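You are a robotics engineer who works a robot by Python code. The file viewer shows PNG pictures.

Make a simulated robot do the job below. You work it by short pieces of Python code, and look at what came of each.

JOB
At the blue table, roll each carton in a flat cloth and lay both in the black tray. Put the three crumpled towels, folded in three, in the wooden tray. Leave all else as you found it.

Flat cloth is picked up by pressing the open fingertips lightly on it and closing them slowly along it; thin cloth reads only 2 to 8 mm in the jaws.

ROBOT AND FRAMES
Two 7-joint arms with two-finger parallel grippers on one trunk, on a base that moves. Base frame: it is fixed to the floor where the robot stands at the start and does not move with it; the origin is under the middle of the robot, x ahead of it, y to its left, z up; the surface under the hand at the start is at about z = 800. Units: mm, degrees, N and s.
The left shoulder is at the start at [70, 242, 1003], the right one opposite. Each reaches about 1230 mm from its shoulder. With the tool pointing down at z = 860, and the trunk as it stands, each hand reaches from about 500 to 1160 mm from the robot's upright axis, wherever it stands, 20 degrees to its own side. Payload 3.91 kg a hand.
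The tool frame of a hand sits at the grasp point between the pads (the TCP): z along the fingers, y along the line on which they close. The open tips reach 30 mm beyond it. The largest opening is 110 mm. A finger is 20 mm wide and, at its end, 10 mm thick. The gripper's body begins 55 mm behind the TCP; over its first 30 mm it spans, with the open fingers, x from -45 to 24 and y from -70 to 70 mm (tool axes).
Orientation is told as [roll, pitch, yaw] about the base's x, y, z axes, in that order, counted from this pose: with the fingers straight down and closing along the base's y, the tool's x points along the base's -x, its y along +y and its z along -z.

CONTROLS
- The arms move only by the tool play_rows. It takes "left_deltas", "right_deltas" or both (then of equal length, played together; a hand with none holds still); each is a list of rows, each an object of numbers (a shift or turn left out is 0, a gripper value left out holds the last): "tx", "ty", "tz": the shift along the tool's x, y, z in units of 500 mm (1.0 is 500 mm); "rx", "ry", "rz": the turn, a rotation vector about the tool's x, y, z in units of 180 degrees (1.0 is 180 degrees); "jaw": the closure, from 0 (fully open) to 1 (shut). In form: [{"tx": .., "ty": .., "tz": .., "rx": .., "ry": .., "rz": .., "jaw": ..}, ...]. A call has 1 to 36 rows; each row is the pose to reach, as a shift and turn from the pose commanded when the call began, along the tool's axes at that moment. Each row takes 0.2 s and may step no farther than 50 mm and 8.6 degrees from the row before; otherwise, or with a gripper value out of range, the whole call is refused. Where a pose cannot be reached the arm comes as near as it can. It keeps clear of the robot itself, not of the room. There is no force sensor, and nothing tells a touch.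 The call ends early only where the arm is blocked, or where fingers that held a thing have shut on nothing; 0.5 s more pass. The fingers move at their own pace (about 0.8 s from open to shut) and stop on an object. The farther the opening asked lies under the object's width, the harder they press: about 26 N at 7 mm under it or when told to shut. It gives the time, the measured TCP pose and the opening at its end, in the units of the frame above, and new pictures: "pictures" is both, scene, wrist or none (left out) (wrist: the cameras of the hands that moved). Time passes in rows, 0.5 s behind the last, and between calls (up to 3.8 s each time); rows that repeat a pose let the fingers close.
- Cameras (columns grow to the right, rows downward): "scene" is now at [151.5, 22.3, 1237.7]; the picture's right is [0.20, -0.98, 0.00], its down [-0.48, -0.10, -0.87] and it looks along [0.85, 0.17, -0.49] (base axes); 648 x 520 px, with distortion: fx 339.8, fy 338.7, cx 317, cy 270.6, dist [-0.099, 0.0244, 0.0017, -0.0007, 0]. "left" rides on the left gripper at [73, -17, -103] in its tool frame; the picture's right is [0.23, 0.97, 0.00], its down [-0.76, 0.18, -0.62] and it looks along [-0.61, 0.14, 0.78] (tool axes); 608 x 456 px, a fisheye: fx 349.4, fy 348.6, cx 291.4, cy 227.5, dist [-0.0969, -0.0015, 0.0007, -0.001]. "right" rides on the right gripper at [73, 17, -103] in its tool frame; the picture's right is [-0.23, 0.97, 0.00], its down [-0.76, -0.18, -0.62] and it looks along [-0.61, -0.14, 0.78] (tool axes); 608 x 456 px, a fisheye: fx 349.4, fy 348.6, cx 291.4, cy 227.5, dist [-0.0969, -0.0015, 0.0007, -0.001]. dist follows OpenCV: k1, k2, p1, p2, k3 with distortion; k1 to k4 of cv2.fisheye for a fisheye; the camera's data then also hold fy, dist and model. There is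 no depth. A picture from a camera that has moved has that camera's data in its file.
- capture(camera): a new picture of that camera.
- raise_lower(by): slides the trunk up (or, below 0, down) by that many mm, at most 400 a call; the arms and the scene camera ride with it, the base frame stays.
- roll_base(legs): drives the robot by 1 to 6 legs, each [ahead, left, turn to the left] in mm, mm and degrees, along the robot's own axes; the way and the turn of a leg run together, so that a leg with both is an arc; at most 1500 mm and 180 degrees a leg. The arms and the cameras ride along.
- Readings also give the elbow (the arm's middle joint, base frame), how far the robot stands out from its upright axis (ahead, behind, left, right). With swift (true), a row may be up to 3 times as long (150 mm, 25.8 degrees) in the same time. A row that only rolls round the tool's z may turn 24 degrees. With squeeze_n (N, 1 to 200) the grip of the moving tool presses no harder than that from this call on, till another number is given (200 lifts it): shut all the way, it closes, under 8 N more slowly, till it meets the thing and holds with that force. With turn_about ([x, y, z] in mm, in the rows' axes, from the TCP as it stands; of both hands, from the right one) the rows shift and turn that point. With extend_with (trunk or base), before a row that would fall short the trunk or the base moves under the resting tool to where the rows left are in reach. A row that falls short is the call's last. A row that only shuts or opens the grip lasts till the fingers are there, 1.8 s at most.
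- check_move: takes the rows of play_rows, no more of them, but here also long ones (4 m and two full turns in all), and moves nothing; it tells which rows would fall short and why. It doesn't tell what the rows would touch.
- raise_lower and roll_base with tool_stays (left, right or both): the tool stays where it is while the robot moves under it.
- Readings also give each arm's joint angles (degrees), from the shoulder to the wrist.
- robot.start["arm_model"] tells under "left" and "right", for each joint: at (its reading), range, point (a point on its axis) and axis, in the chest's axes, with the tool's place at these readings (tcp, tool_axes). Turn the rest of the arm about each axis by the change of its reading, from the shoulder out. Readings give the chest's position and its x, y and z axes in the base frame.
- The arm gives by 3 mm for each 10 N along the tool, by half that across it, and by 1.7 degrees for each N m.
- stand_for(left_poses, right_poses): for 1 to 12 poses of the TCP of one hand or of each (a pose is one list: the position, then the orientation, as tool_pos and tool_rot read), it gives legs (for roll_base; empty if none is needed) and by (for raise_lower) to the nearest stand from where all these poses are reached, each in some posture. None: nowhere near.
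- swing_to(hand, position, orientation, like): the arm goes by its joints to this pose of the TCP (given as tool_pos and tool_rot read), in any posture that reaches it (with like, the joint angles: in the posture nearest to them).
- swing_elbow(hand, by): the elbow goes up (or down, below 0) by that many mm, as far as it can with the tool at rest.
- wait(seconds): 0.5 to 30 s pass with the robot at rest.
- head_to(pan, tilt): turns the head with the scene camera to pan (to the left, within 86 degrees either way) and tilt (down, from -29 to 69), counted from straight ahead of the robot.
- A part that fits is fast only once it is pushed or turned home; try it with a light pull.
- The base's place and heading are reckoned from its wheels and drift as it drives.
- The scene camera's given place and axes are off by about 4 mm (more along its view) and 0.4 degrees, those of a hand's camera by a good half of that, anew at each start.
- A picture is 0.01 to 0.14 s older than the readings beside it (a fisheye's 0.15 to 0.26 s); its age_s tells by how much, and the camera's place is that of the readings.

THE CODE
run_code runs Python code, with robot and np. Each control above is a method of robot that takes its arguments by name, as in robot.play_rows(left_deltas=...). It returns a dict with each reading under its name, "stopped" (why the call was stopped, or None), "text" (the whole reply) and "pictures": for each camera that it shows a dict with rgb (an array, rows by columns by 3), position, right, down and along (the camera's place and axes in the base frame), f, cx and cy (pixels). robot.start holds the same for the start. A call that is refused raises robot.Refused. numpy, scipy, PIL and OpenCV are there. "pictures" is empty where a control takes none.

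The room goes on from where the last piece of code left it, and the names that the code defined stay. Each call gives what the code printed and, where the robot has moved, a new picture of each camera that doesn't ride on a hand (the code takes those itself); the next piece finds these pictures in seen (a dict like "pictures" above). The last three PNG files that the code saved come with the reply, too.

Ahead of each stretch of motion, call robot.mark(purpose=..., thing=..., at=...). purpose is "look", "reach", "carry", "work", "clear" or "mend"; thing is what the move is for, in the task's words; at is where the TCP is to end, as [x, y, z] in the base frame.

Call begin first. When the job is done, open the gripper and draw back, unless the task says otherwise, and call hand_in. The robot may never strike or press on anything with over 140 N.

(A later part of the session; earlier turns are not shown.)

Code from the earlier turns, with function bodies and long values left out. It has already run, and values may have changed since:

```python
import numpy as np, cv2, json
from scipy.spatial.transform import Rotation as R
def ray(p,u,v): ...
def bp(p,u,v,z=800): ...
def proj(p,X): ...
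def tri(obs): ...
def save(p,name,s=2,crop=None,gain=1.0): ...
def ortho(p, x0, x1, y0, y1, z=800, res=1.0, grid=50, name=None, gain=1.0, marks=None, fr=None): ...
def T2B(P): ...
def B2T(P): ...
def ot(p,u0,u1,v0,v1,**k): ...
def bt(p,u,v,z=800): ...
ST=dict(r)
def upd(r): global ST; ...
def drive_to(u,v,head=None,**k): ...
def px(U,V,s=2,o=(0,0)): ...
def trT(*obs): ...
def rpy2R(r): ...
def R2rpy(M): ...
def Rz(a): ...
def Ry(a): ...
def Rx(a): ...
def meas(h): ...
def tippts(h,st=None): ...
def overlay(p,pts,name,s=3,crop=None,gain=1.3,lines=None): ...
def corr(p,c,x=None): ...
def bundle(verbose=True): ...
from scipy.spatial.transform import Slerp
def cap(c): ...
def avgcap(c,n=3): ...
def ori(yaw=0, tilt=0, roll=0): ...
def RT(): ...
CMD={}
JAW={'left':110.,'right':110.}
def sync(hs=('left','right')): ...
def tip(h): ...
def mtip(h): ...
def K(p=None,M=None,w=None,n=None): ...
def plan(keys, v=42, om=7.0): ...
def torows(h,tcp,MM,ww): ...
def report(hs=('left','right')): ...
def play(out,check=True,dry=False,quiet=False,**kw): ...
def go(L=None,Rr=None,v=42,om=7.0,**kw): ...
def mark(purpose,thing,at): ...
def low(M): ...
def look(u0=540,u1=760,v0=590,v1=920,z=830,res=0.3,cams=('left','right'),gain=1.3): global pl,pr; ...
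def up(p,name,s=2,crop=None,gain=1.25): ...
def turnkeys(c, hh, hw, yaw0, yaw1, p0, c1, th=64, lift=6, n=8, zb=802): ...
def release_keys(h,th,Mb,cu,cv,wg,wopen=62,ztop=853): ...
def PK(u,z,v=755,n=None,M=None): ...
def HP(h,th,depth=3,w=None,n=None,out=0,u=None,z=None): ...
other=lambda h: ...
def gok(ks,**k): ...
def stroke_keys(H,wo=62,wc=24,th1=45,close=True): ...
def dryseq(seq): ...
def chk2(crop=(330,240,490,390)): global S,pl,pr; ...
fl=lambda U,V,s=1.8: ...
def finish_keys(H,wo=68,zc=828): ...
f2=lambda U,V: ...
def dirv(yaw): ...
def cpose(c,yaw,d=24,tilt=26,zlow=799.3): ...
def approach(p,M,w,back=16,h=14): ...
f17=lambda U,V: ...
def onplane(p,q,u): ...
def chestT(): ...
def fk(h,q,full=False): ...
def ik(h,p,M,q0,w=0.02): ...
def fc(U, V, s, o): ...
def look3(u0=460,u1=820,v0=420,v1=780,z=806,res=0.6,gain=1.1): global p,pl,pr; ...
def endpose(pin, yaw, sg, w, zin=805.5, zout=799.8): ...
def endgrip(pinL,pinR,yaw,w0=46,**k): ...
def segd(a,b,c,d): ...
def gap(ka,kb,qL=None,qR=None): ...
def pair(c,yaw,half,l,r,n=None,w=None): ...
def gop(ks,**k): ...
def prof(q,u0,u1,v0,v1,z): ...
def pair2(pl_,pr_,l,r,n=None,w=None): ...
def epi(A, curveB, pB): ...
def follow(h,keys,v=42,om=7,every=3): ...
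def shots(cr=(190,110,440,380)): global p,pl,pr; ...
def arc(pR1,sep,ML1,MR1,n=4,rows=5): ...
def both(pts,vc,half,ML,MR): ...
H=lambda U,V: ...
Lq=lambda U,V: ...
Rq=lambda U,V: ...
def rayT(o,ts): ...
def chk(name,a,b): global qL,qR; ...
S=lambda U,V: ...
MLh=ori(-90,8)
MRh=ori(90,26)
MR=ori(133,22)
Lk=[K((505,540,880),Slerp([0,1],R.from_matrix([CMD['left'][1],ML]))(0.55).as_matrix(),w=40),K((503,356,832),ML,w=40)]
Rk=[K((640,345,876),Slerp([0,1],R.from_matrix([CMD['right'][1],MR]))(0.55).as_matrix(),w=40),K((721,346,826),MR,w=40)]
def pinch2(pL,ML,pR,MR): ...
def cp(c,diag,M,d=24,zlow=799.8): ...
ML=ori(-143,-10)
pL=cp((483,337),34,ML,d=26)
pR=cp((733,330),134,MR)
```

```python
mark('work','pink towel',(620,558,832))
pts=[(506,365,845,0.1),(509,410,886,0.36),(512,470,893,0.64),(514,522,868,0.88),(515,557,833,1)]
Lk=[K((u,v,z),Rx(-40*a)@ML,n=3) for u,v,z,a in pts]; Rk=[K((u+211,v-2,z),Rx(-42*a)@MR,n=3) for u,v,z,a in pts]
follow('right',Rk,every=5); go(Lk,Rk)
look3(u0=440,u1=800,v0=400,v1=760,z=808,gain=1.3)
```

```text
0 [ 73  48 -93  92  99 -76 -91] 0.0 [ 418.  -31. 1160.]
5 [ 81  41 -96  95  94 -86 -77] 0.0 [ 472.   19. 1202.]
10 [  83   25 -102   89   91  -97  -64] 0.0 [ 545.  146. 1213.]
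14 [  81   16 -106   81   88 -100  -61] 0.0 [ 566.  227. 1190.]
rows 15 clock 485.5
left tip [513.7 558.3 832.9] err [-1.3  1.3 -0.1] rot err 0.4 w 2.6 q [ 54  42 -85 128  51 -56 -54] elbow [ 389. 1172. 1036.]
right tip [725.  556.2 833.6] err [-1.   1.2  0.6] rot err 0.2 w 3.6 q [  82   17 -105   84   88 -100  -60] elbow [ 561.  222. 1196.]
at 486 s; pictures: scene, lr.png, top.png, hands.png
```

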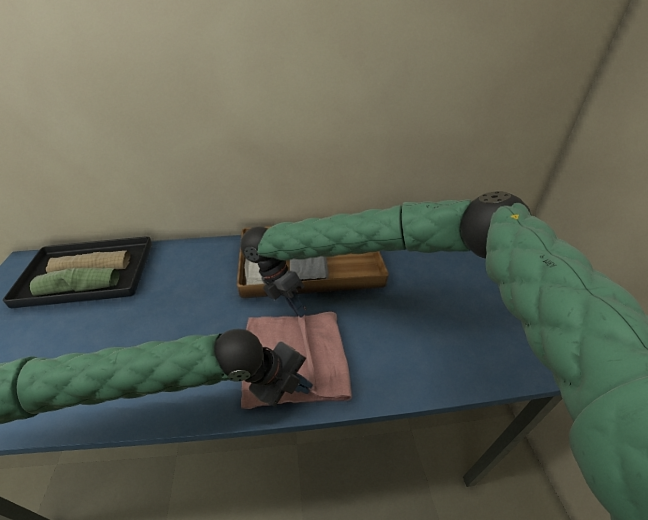

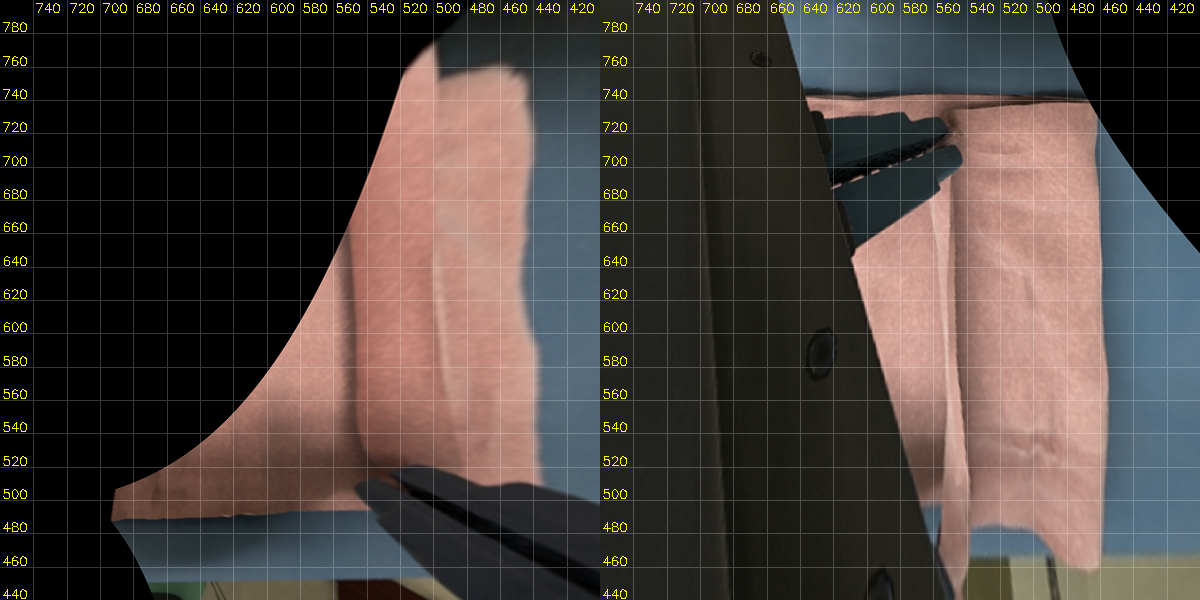

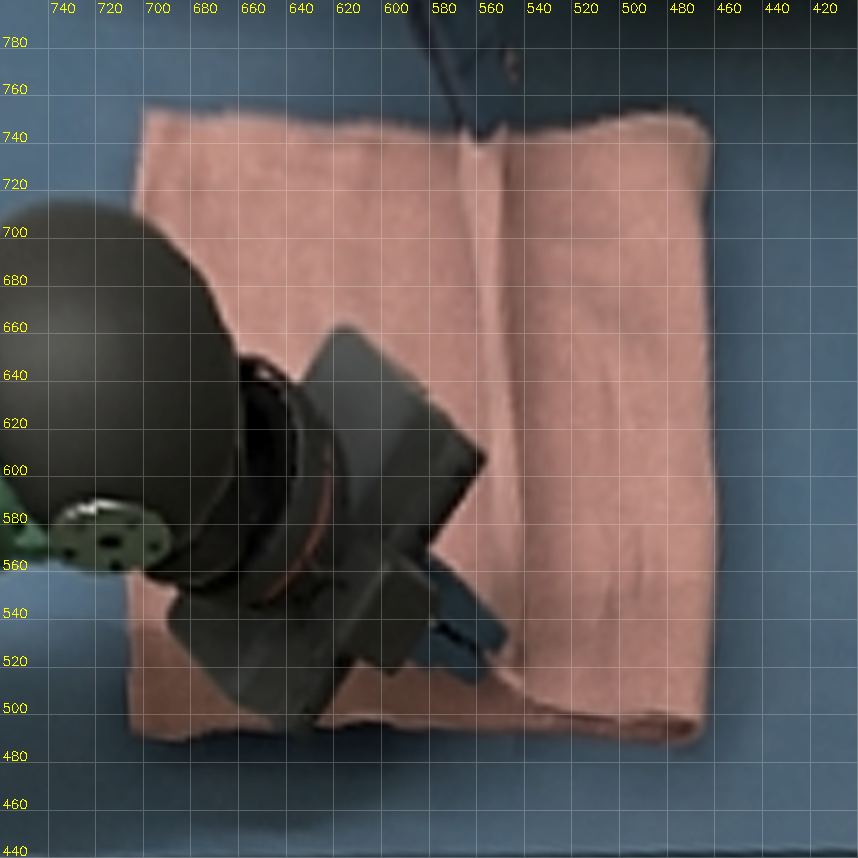

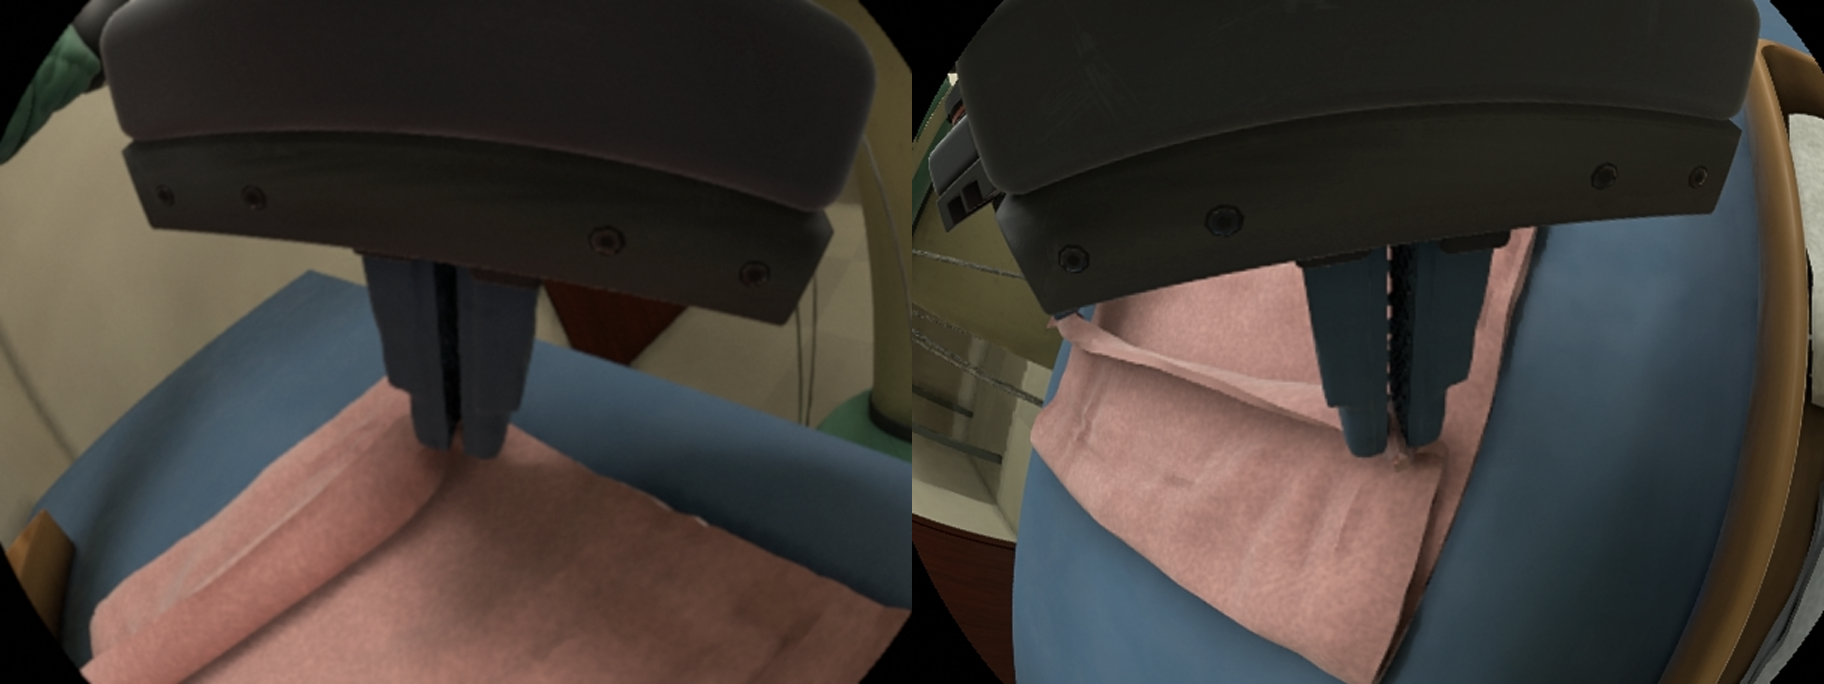

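```python
mark('work','pink towel',(620,546,829))
go([K((514,545,829),n=3)],[K((726,543,829),n=3)],quiet=True)
mark('clear','pink towel',(620,590,850))
Lk=[K((513,547,828),w=8,n=2),K((509,562,828),w=28,n=3),K((505,590,852),w=36,n=3)]
Rk=[K((727,545,828),w=8,n=2),K((731,560,828),w=28,n=3),K((735,588,852),w=36,n=3)]
go(Lk,Rk,quiet=True)
mark('reach','pink towel',(620,686,822))
ML=ori(-48,20); MR=ori(48,-12)
pL=cp((490,705),-45,ML); pR=cp((750,699),-135,MR)
Lk=[K(pL+[0,0,20],ML,w=40)]; Rk=[K(pR+[0,0,20],MR,w=40)]
go(Lk,Rk,om=8)
look3(u0=440,u1=800,v0=400,v1=760,z=805,gain=1.3)
```

```text
rows 12 clock 491.9
left tip [505.6 688.9 822.5] err [-1.4  0.9 -0.7] rot err 0.4 w 39.3 q [ 39  49 -68 134  44 -79  28] elbow [ 294. 1219.  992.]
right tip [731.9 682.6 822.1] err [-1.2  0.5  0.2] rot err 0.4 w 39.3 q [  79   12 -100   82   85  -87   23] elbow [ 567.  269. 1172.]
at 492 s; pictures: scene, lr.png, top.png, hands.png
```

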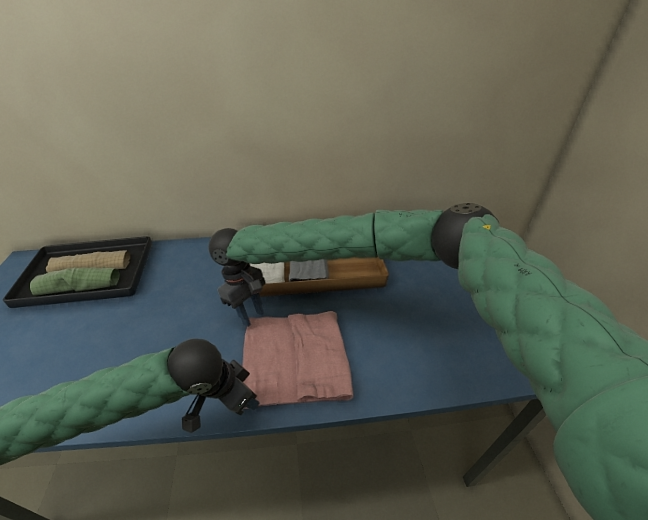

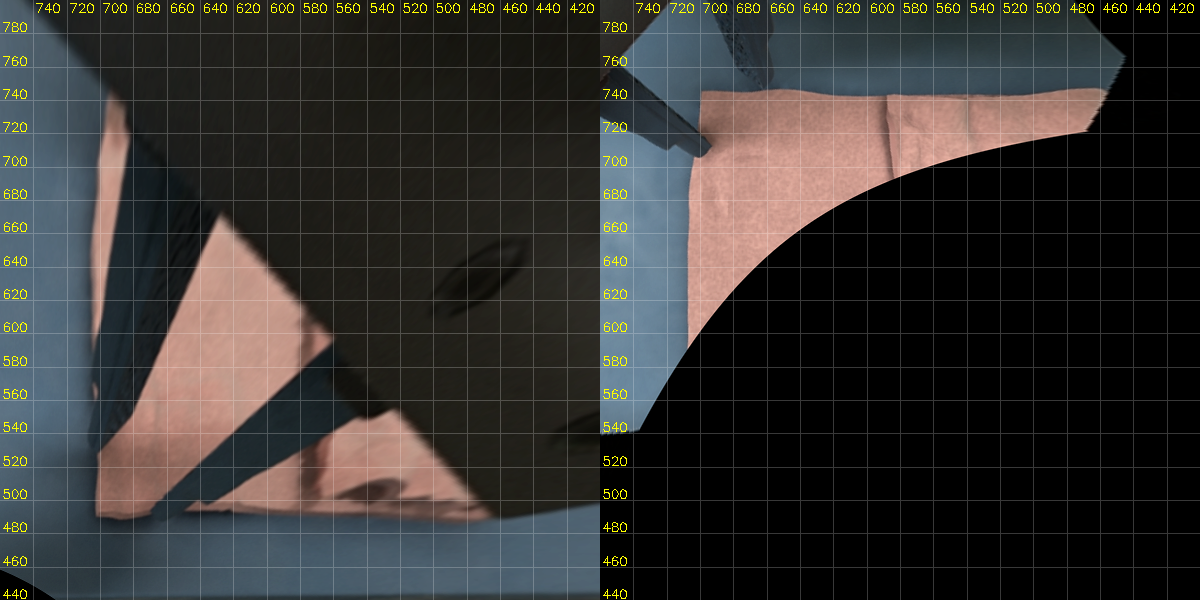

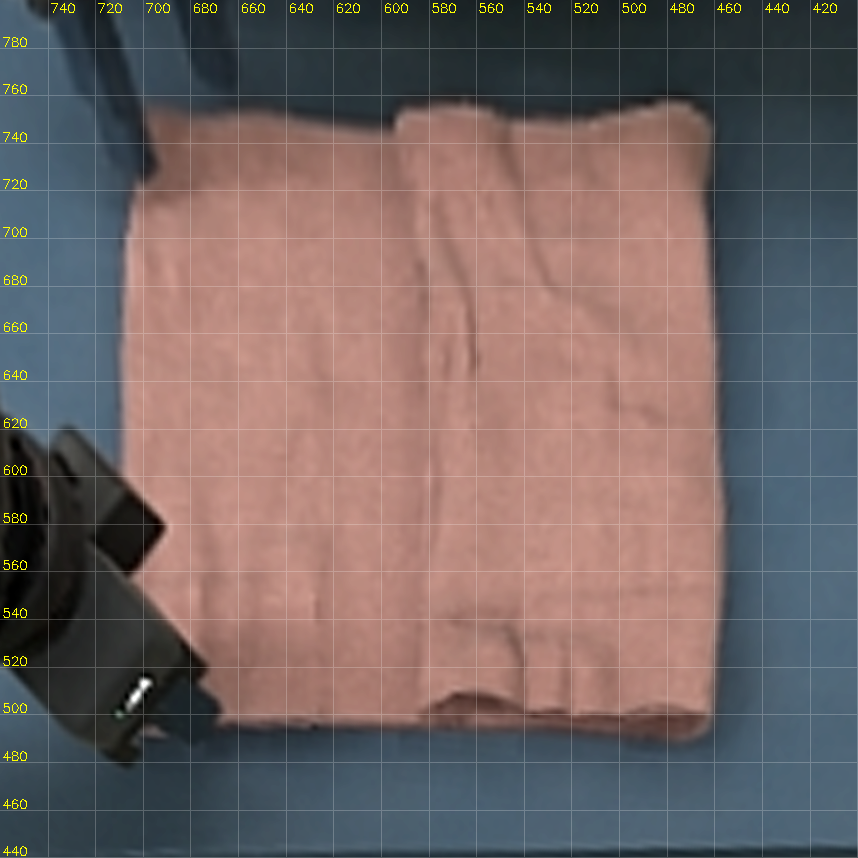

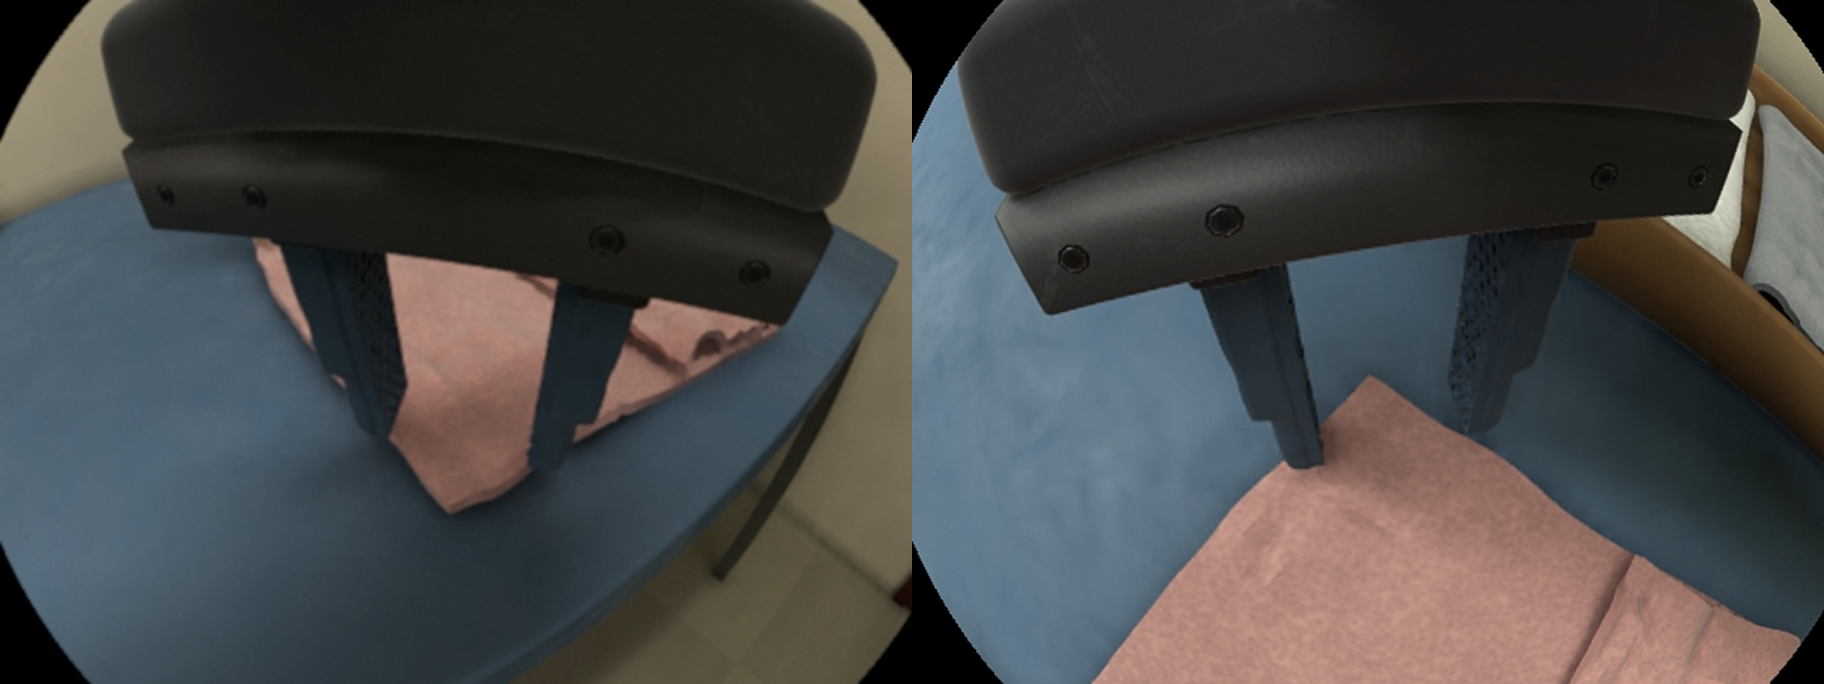

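```python
pL=cp((491,702),-43,ML,zlow=800.2); pR=cp((745,699),-138,MR,zlow=800.2)
pinch2(pL,ML,pR,MR)
look3(u0=440,u1=800,v0=400,v1=760,z=807,gain=1.3)
```

```text
rows 6 clock 493.2
left tip [508.3 685.4 805.2] err [-0.2 -0.2  1.6] rot err 0.2 w 39.3 q [ 38  48 -69 132  43 -79  28] elbow [ 294. 1213.  985.]
right tip [727.4 683.4 804.4] err [0.3 0.4 2.2] rot err 0.2 w 39.3 q [  78   12 -101   82   84  -86   23] elbow [ 564.  269. 1161.]
STOPPED stopped in row 7 (right hand): the held thing left the tool; the commanded pose is now the measured one
left tip [509.  685.3 805.1] err [ 0.5 -0.4  1.5] rot err 0.3 w 6.0 q [ 38  48 -69 132  43 -78  28] elbow [ 292. 1214.  984.]
right tip [726.7 683.7 805.7] err [-0.4  0.8  3.4] rot err 0.6 w 4.9 q [  78   13 -101   82   84  -86   24] elbow [ 564.  267. 1161.]
clock: 496.8
left_tool_pos: [685.4, 512.3, 833.3]
left_tool_rot: [0.0, -20.2, -65.1]
left_grip_width: 6.0
left_joint angles: [38.3, 48.0, -68.9, 131.8, 42.6, -78.3, 27.7]
left_elbow: [640.0, 1072.0, 984.0]
right_tool_pos: [902.3, 439.8, 835.1]
right_tool_rot: [-0.2, 11.5, 30.4]
right_grip_width: 4.9
right_joint angles: [77.8, 12.6, -100.6, 82.3, 83.8, -85.9, 23.7]
right_elbow: [618.0, 87.0, 1161.1]
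left joints allow a turn about the tool's z of: [250.0, -210.0]
right joints allow a turn about the tool's z of: [150.0, -190.0]
trunk travel left (down, up): [-725.0, 215.0]
robot x, y, heading: [147.8, 571.8, -17.1]
stands out: [840.0, 270.0, 710.0, 410.0]
chest position: [161.3, 573.4, 1279.5]
chest axes: [[0.9546, -0.2979, -0.0091], [0.2979, 0.9546, -0.0024], [0.0094, -0.0005, 1.0]]
head pan, tilt: [-5.9, 40.1]
stopped in row 7 (right hand): the held thing left the tool; the commanded pose is now the measured one
Traceback (most recent call last):
  File "code142", line 2, in <module>
    pinch2(pL,ML,pR,MR)
    ~~~~~~^^^^^^^^^^^^^
  File "code139", line 4, in pinch2
    go([K(w=0,n=8),K(n=2)],[K(w=0,n=8),K(n=2)],squeeze_n=200)
    ~~^^^^^^^^^^^^^^^^^^^^^^^^^^^^^^^^^^^^^^^^^^^^^^^^^^^^^^^
  File "code11", line 77, in go
    return play(plan(keys,v,om),**kw)
  File "code11", line 71, in play
    print('STOPPED',r['stopped']); report(hs); print(r['text']); sync(hs); raise RuntimeError('stopped')
                                                                           ^^^^^^^^^^^^^^^^^^^^^^^^^^^^^
RuntimeError: stopped
at 497 s; pictures: scene
```

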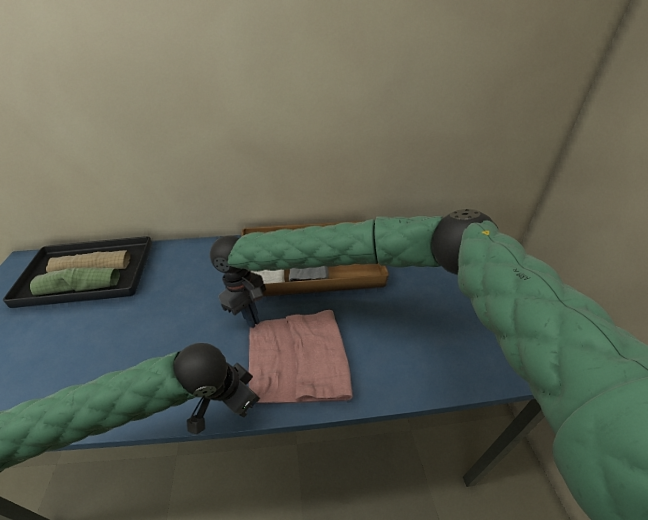

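```python
look3(u0=440,u1=800,v0=400,v1=760,z=807,gain=1.3)
print(JAW)
```

```text
{'left': np.float64(0.0), 'right': np.float64(0.0)}
at 497 s; pictures: lr.png, top.png, hands.png
```

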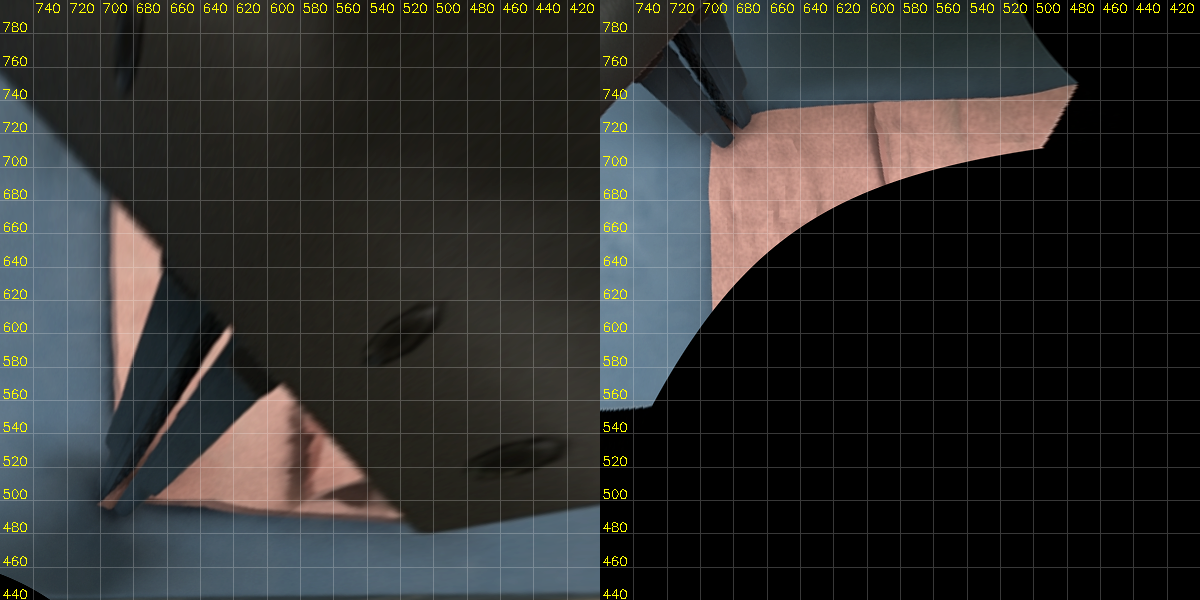

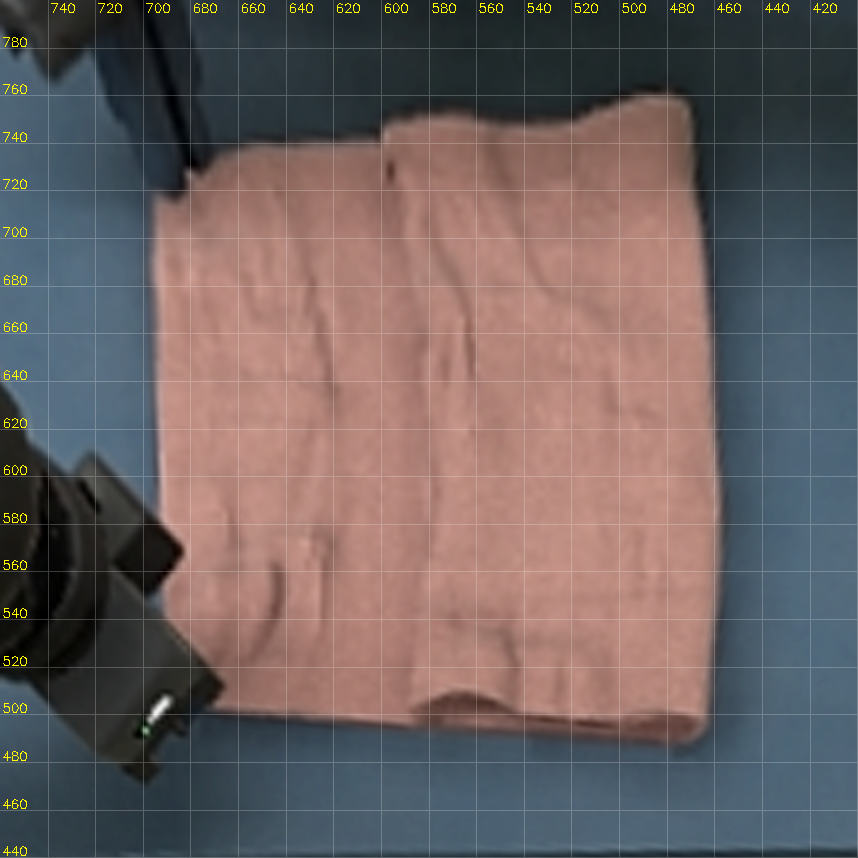

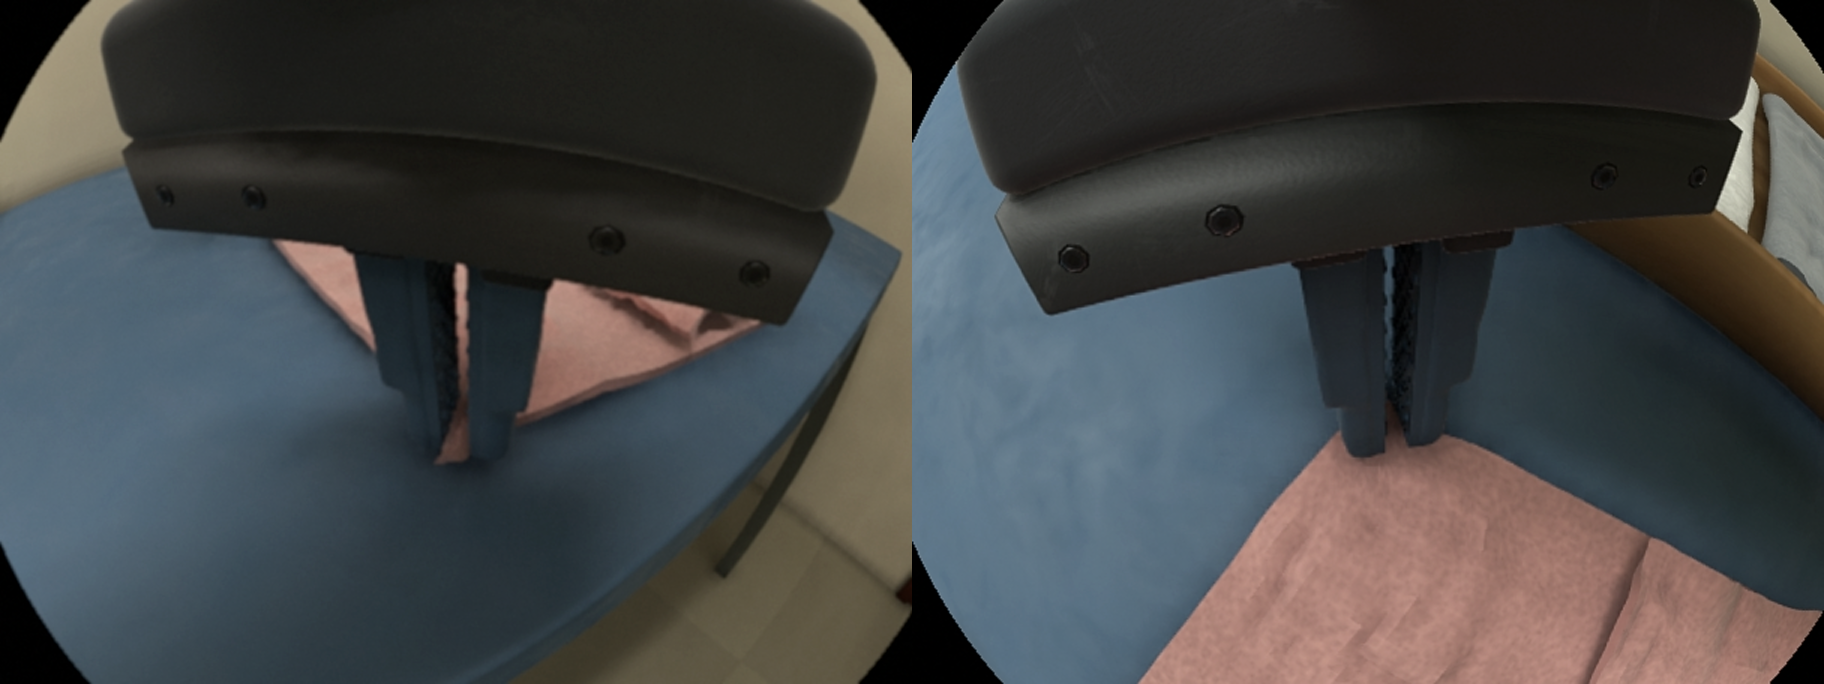

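```python
go([K(w=0,n=2)],[K(w=0,n=2)])
assert ST['right_grip_width']>2 and ST['left_grip_width']>2
mark('work','pink towel',(620,500,834))
go([K((511,668,848),Rx(5)@ML,n=4)],[K((726,668,848),Rx(4)@MR,n=4)])
look3(u0=440,u1=800,v0=400,v1=760,z=807,gain=1.3)
```

```text
rows 2 clock 502.1
left tip [508.9 685.2 805.1] err [-0.1 -0.   0. ] rot err 0.0 w 6.1 q [ 38  48 -69 132  43 -78  28] elbow [ 292. 1214.  984.]
right tip [726.5 683.8 805.7] err [-0.3  0.   0. ] rot err 0.2 w 3.0 q [  78   13 -101   82   84  -86   24] elbow [ 564.  268. 1161.]
rows 4 clock 503.4
left tip [511.  668.1 847.5] err [-0.   0.1 -0.5] rot err 0.3 w 5.6 q [ 43  44 -69 133  45 -89  30] elbow [ 333. 1185.  986.]
right tip [726.6 667.8 847.6] err [ 0.6 -0.2 -0.4] rot err 0.2 w 2.9 q [ 79  16 -98  87  86 -86  23] elbow [ 560.  233. 1175.]
at 503 s; pictures: scene, lr.png, top.png, hands.png
```

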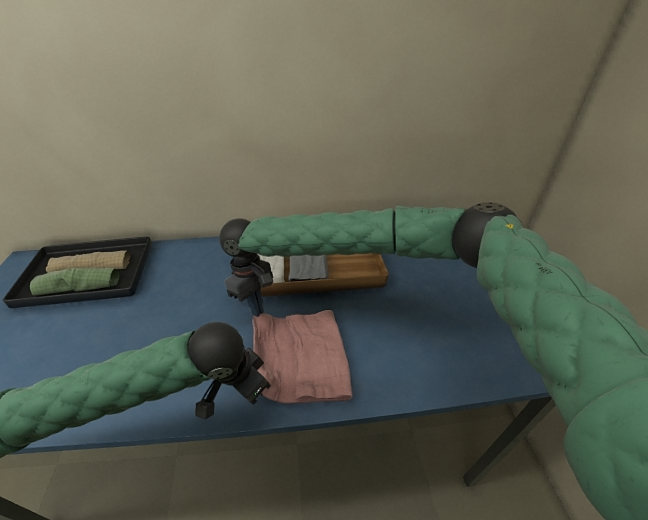

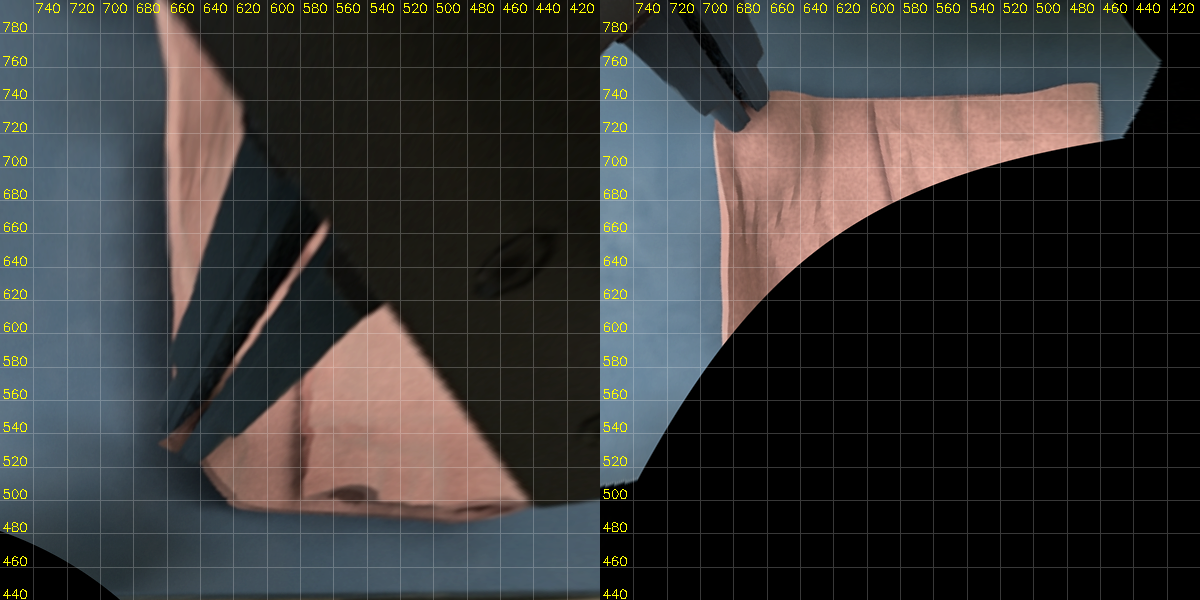

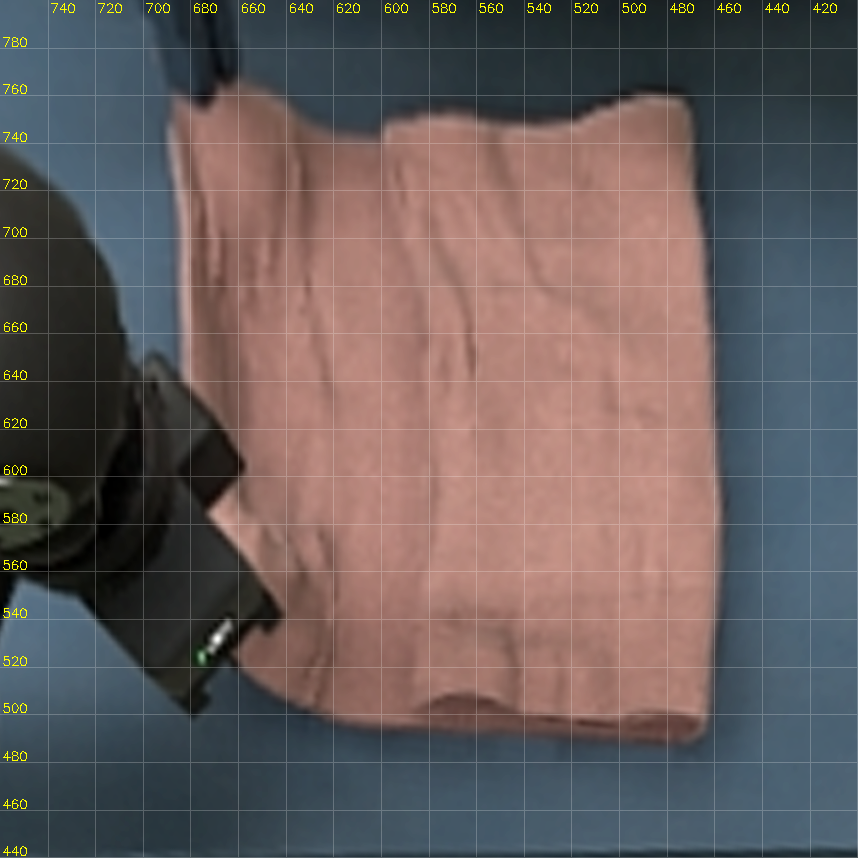

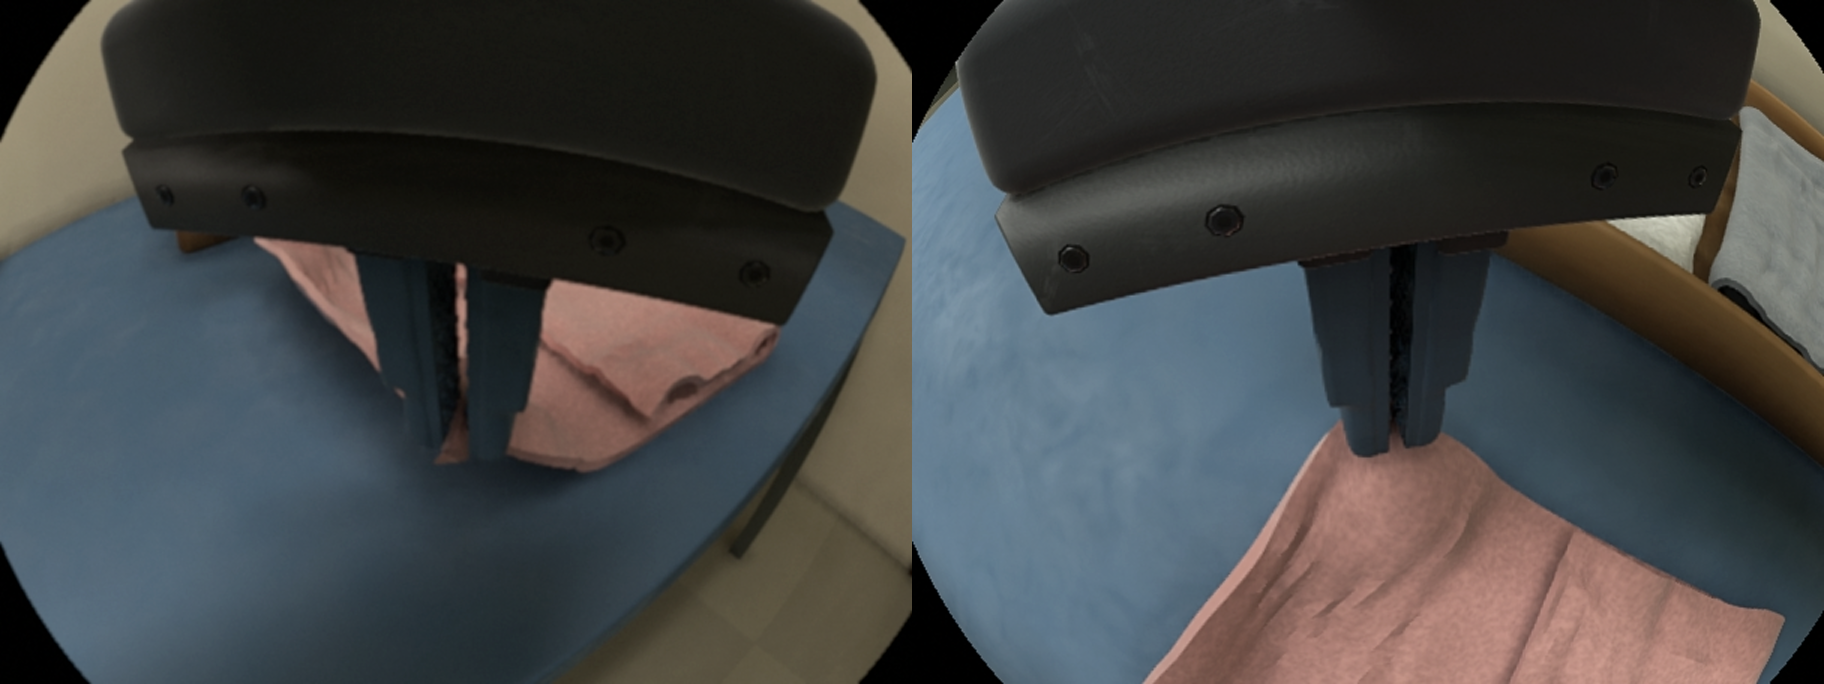

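```python
pts=[(512,628,878,0.38,0),(513,580,884,0.64,4),(513,535,864,0.88,9),(513,503,835,1,13)]
Lk=[K((u,v,z),Rx(30*a)@ML,n=3) for u,v,z,a,dv in pts]; Rk=[K((u+214,v+dv,z),Rx(36*a)@MR,n=3) for u,v,z,a,dv in pts]
go(Lk,Rk)
look3(u0=440,u1=800,v0=380,v1=700,z=812,gain=1.3)
```

```text
rows 12 clock 506.8
left tip [513.1 501.7 834.1] err [ 0.1 -1.3 -0.9] rot err 0.2 w 5.6 q [  73   15 -102  117   58 -101   53] elbow [ 547.  936. 1115.]
right tip [727.1 514.6 833.9] err [ 0.1 -1.4 -1.1] rot err 0.2 w 2.6 q [ 68  40 -86  96  95 -65  -1] elbow [ 446.   27. 1121.]
at 507 s; pictures: scene, lr.png, top.png, hands.png
```

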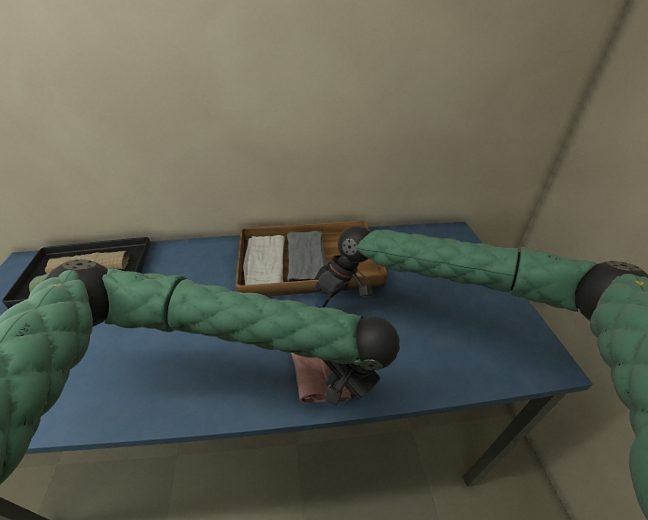

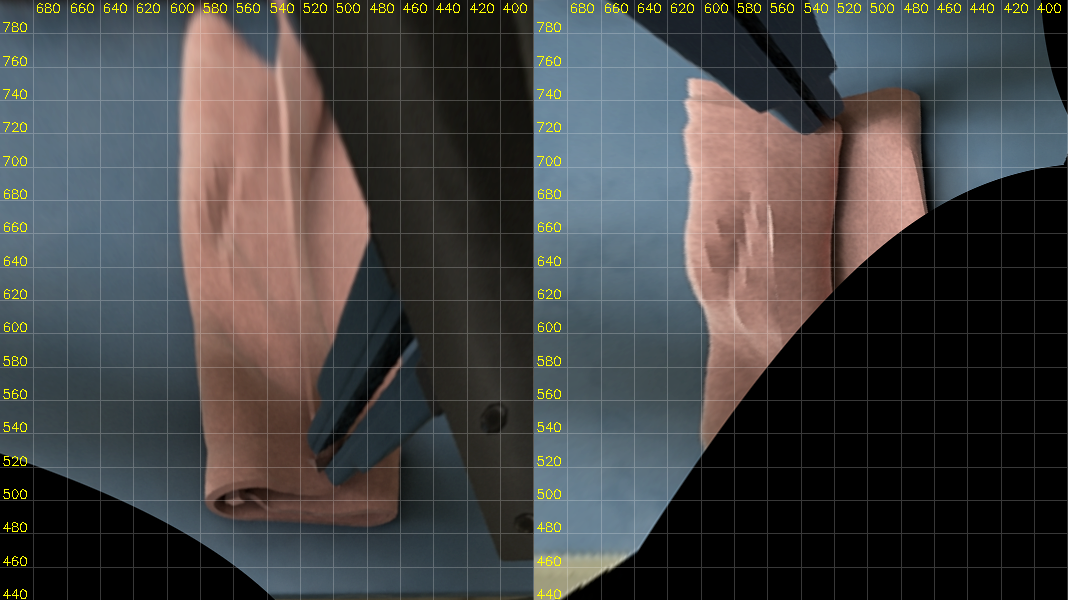

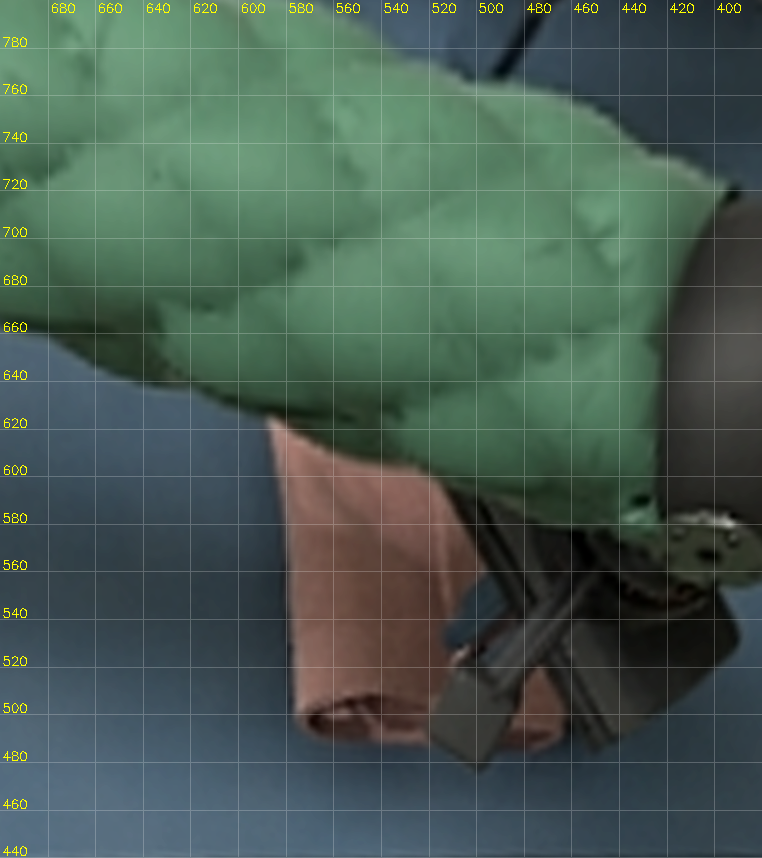

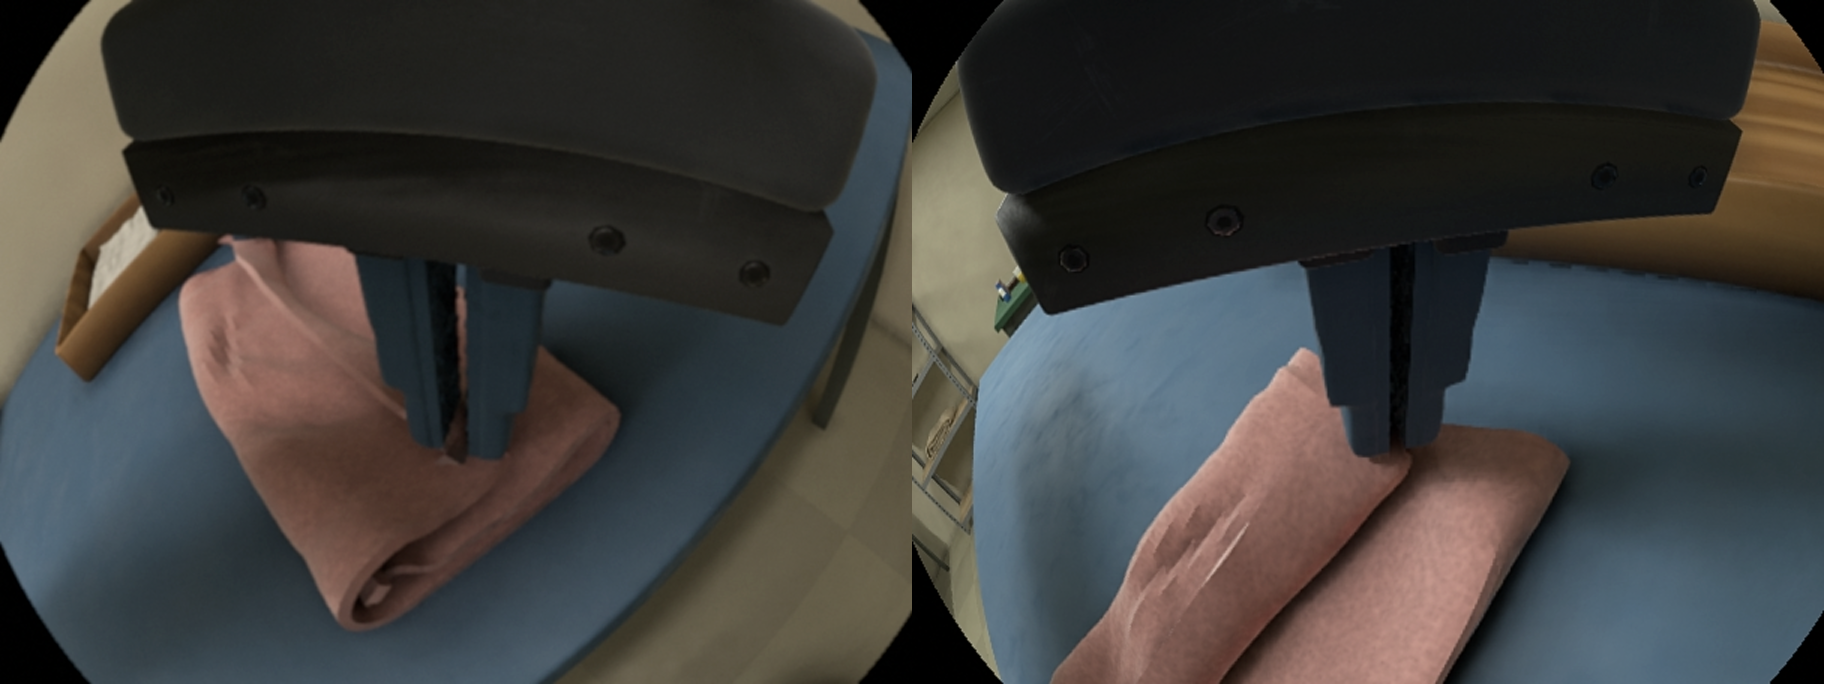

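```python
mark('work','pink towel',(620,515,830))
go([K((513,519,830),n=3)],[K((727,513,830),n=3)],quiet=True)
mark('clear','pink towel',(620,480,852))
Lk=[K((512,517,829),w=9,n=2),K((508,501,829),w=28,n=3),K((505,482,854),w=36,n=3)]
Rk=[K((728,511,829),w=8,n=2),K((732,495,829),w=28,n=3),K((735,478,854),w=36,n=3)]
go(Lk,Rk,dry=True); go(Lk,Rk,quiet=True)
mark('reach','pink towel',(616,527,842))
Lk=[K((503,500,864),Slerp([0,1],R.from_matrix([CMD['left'][1],ori(-88,0,3)]))(0.5).as_matrix(),w=46),K((502,524,844),ori(-88,0,3),w=52)]
Rk=[K((733,500,864),Slerp([0,1],R.from_matrix([CMD['right'][1],ori(92,0,3)]))(0.5).as_matrix(),w=46),K((730,532,844),ori(92,0,3),w=52)]
go(Lk,Rk,om=8)
look3(u0=440,u1=800,v0=380,v1=700,z=812,gain=1.3)
```

```text
CHECK: 8 every row is in reach
rows 8 clock 512.1
left tip [502.2 523.7 843.7] err [ 0.2 -0.3 -0.3] rot err 0.2 w 52.3 q [  76   23 -102  121   66  -83   13] elbow [ 537. 1014. 1149.]
right tip [730.7 531.8 842.9] err [ 0.7 -0.2 -1.1] rot err 0.3 w 50.7 q [ 77  32 -96  97  80 -80 -26] elbow [ 509.   96. 1173.]
at 512 s; pictures: scene, lr.png, top.png, hands.png
```

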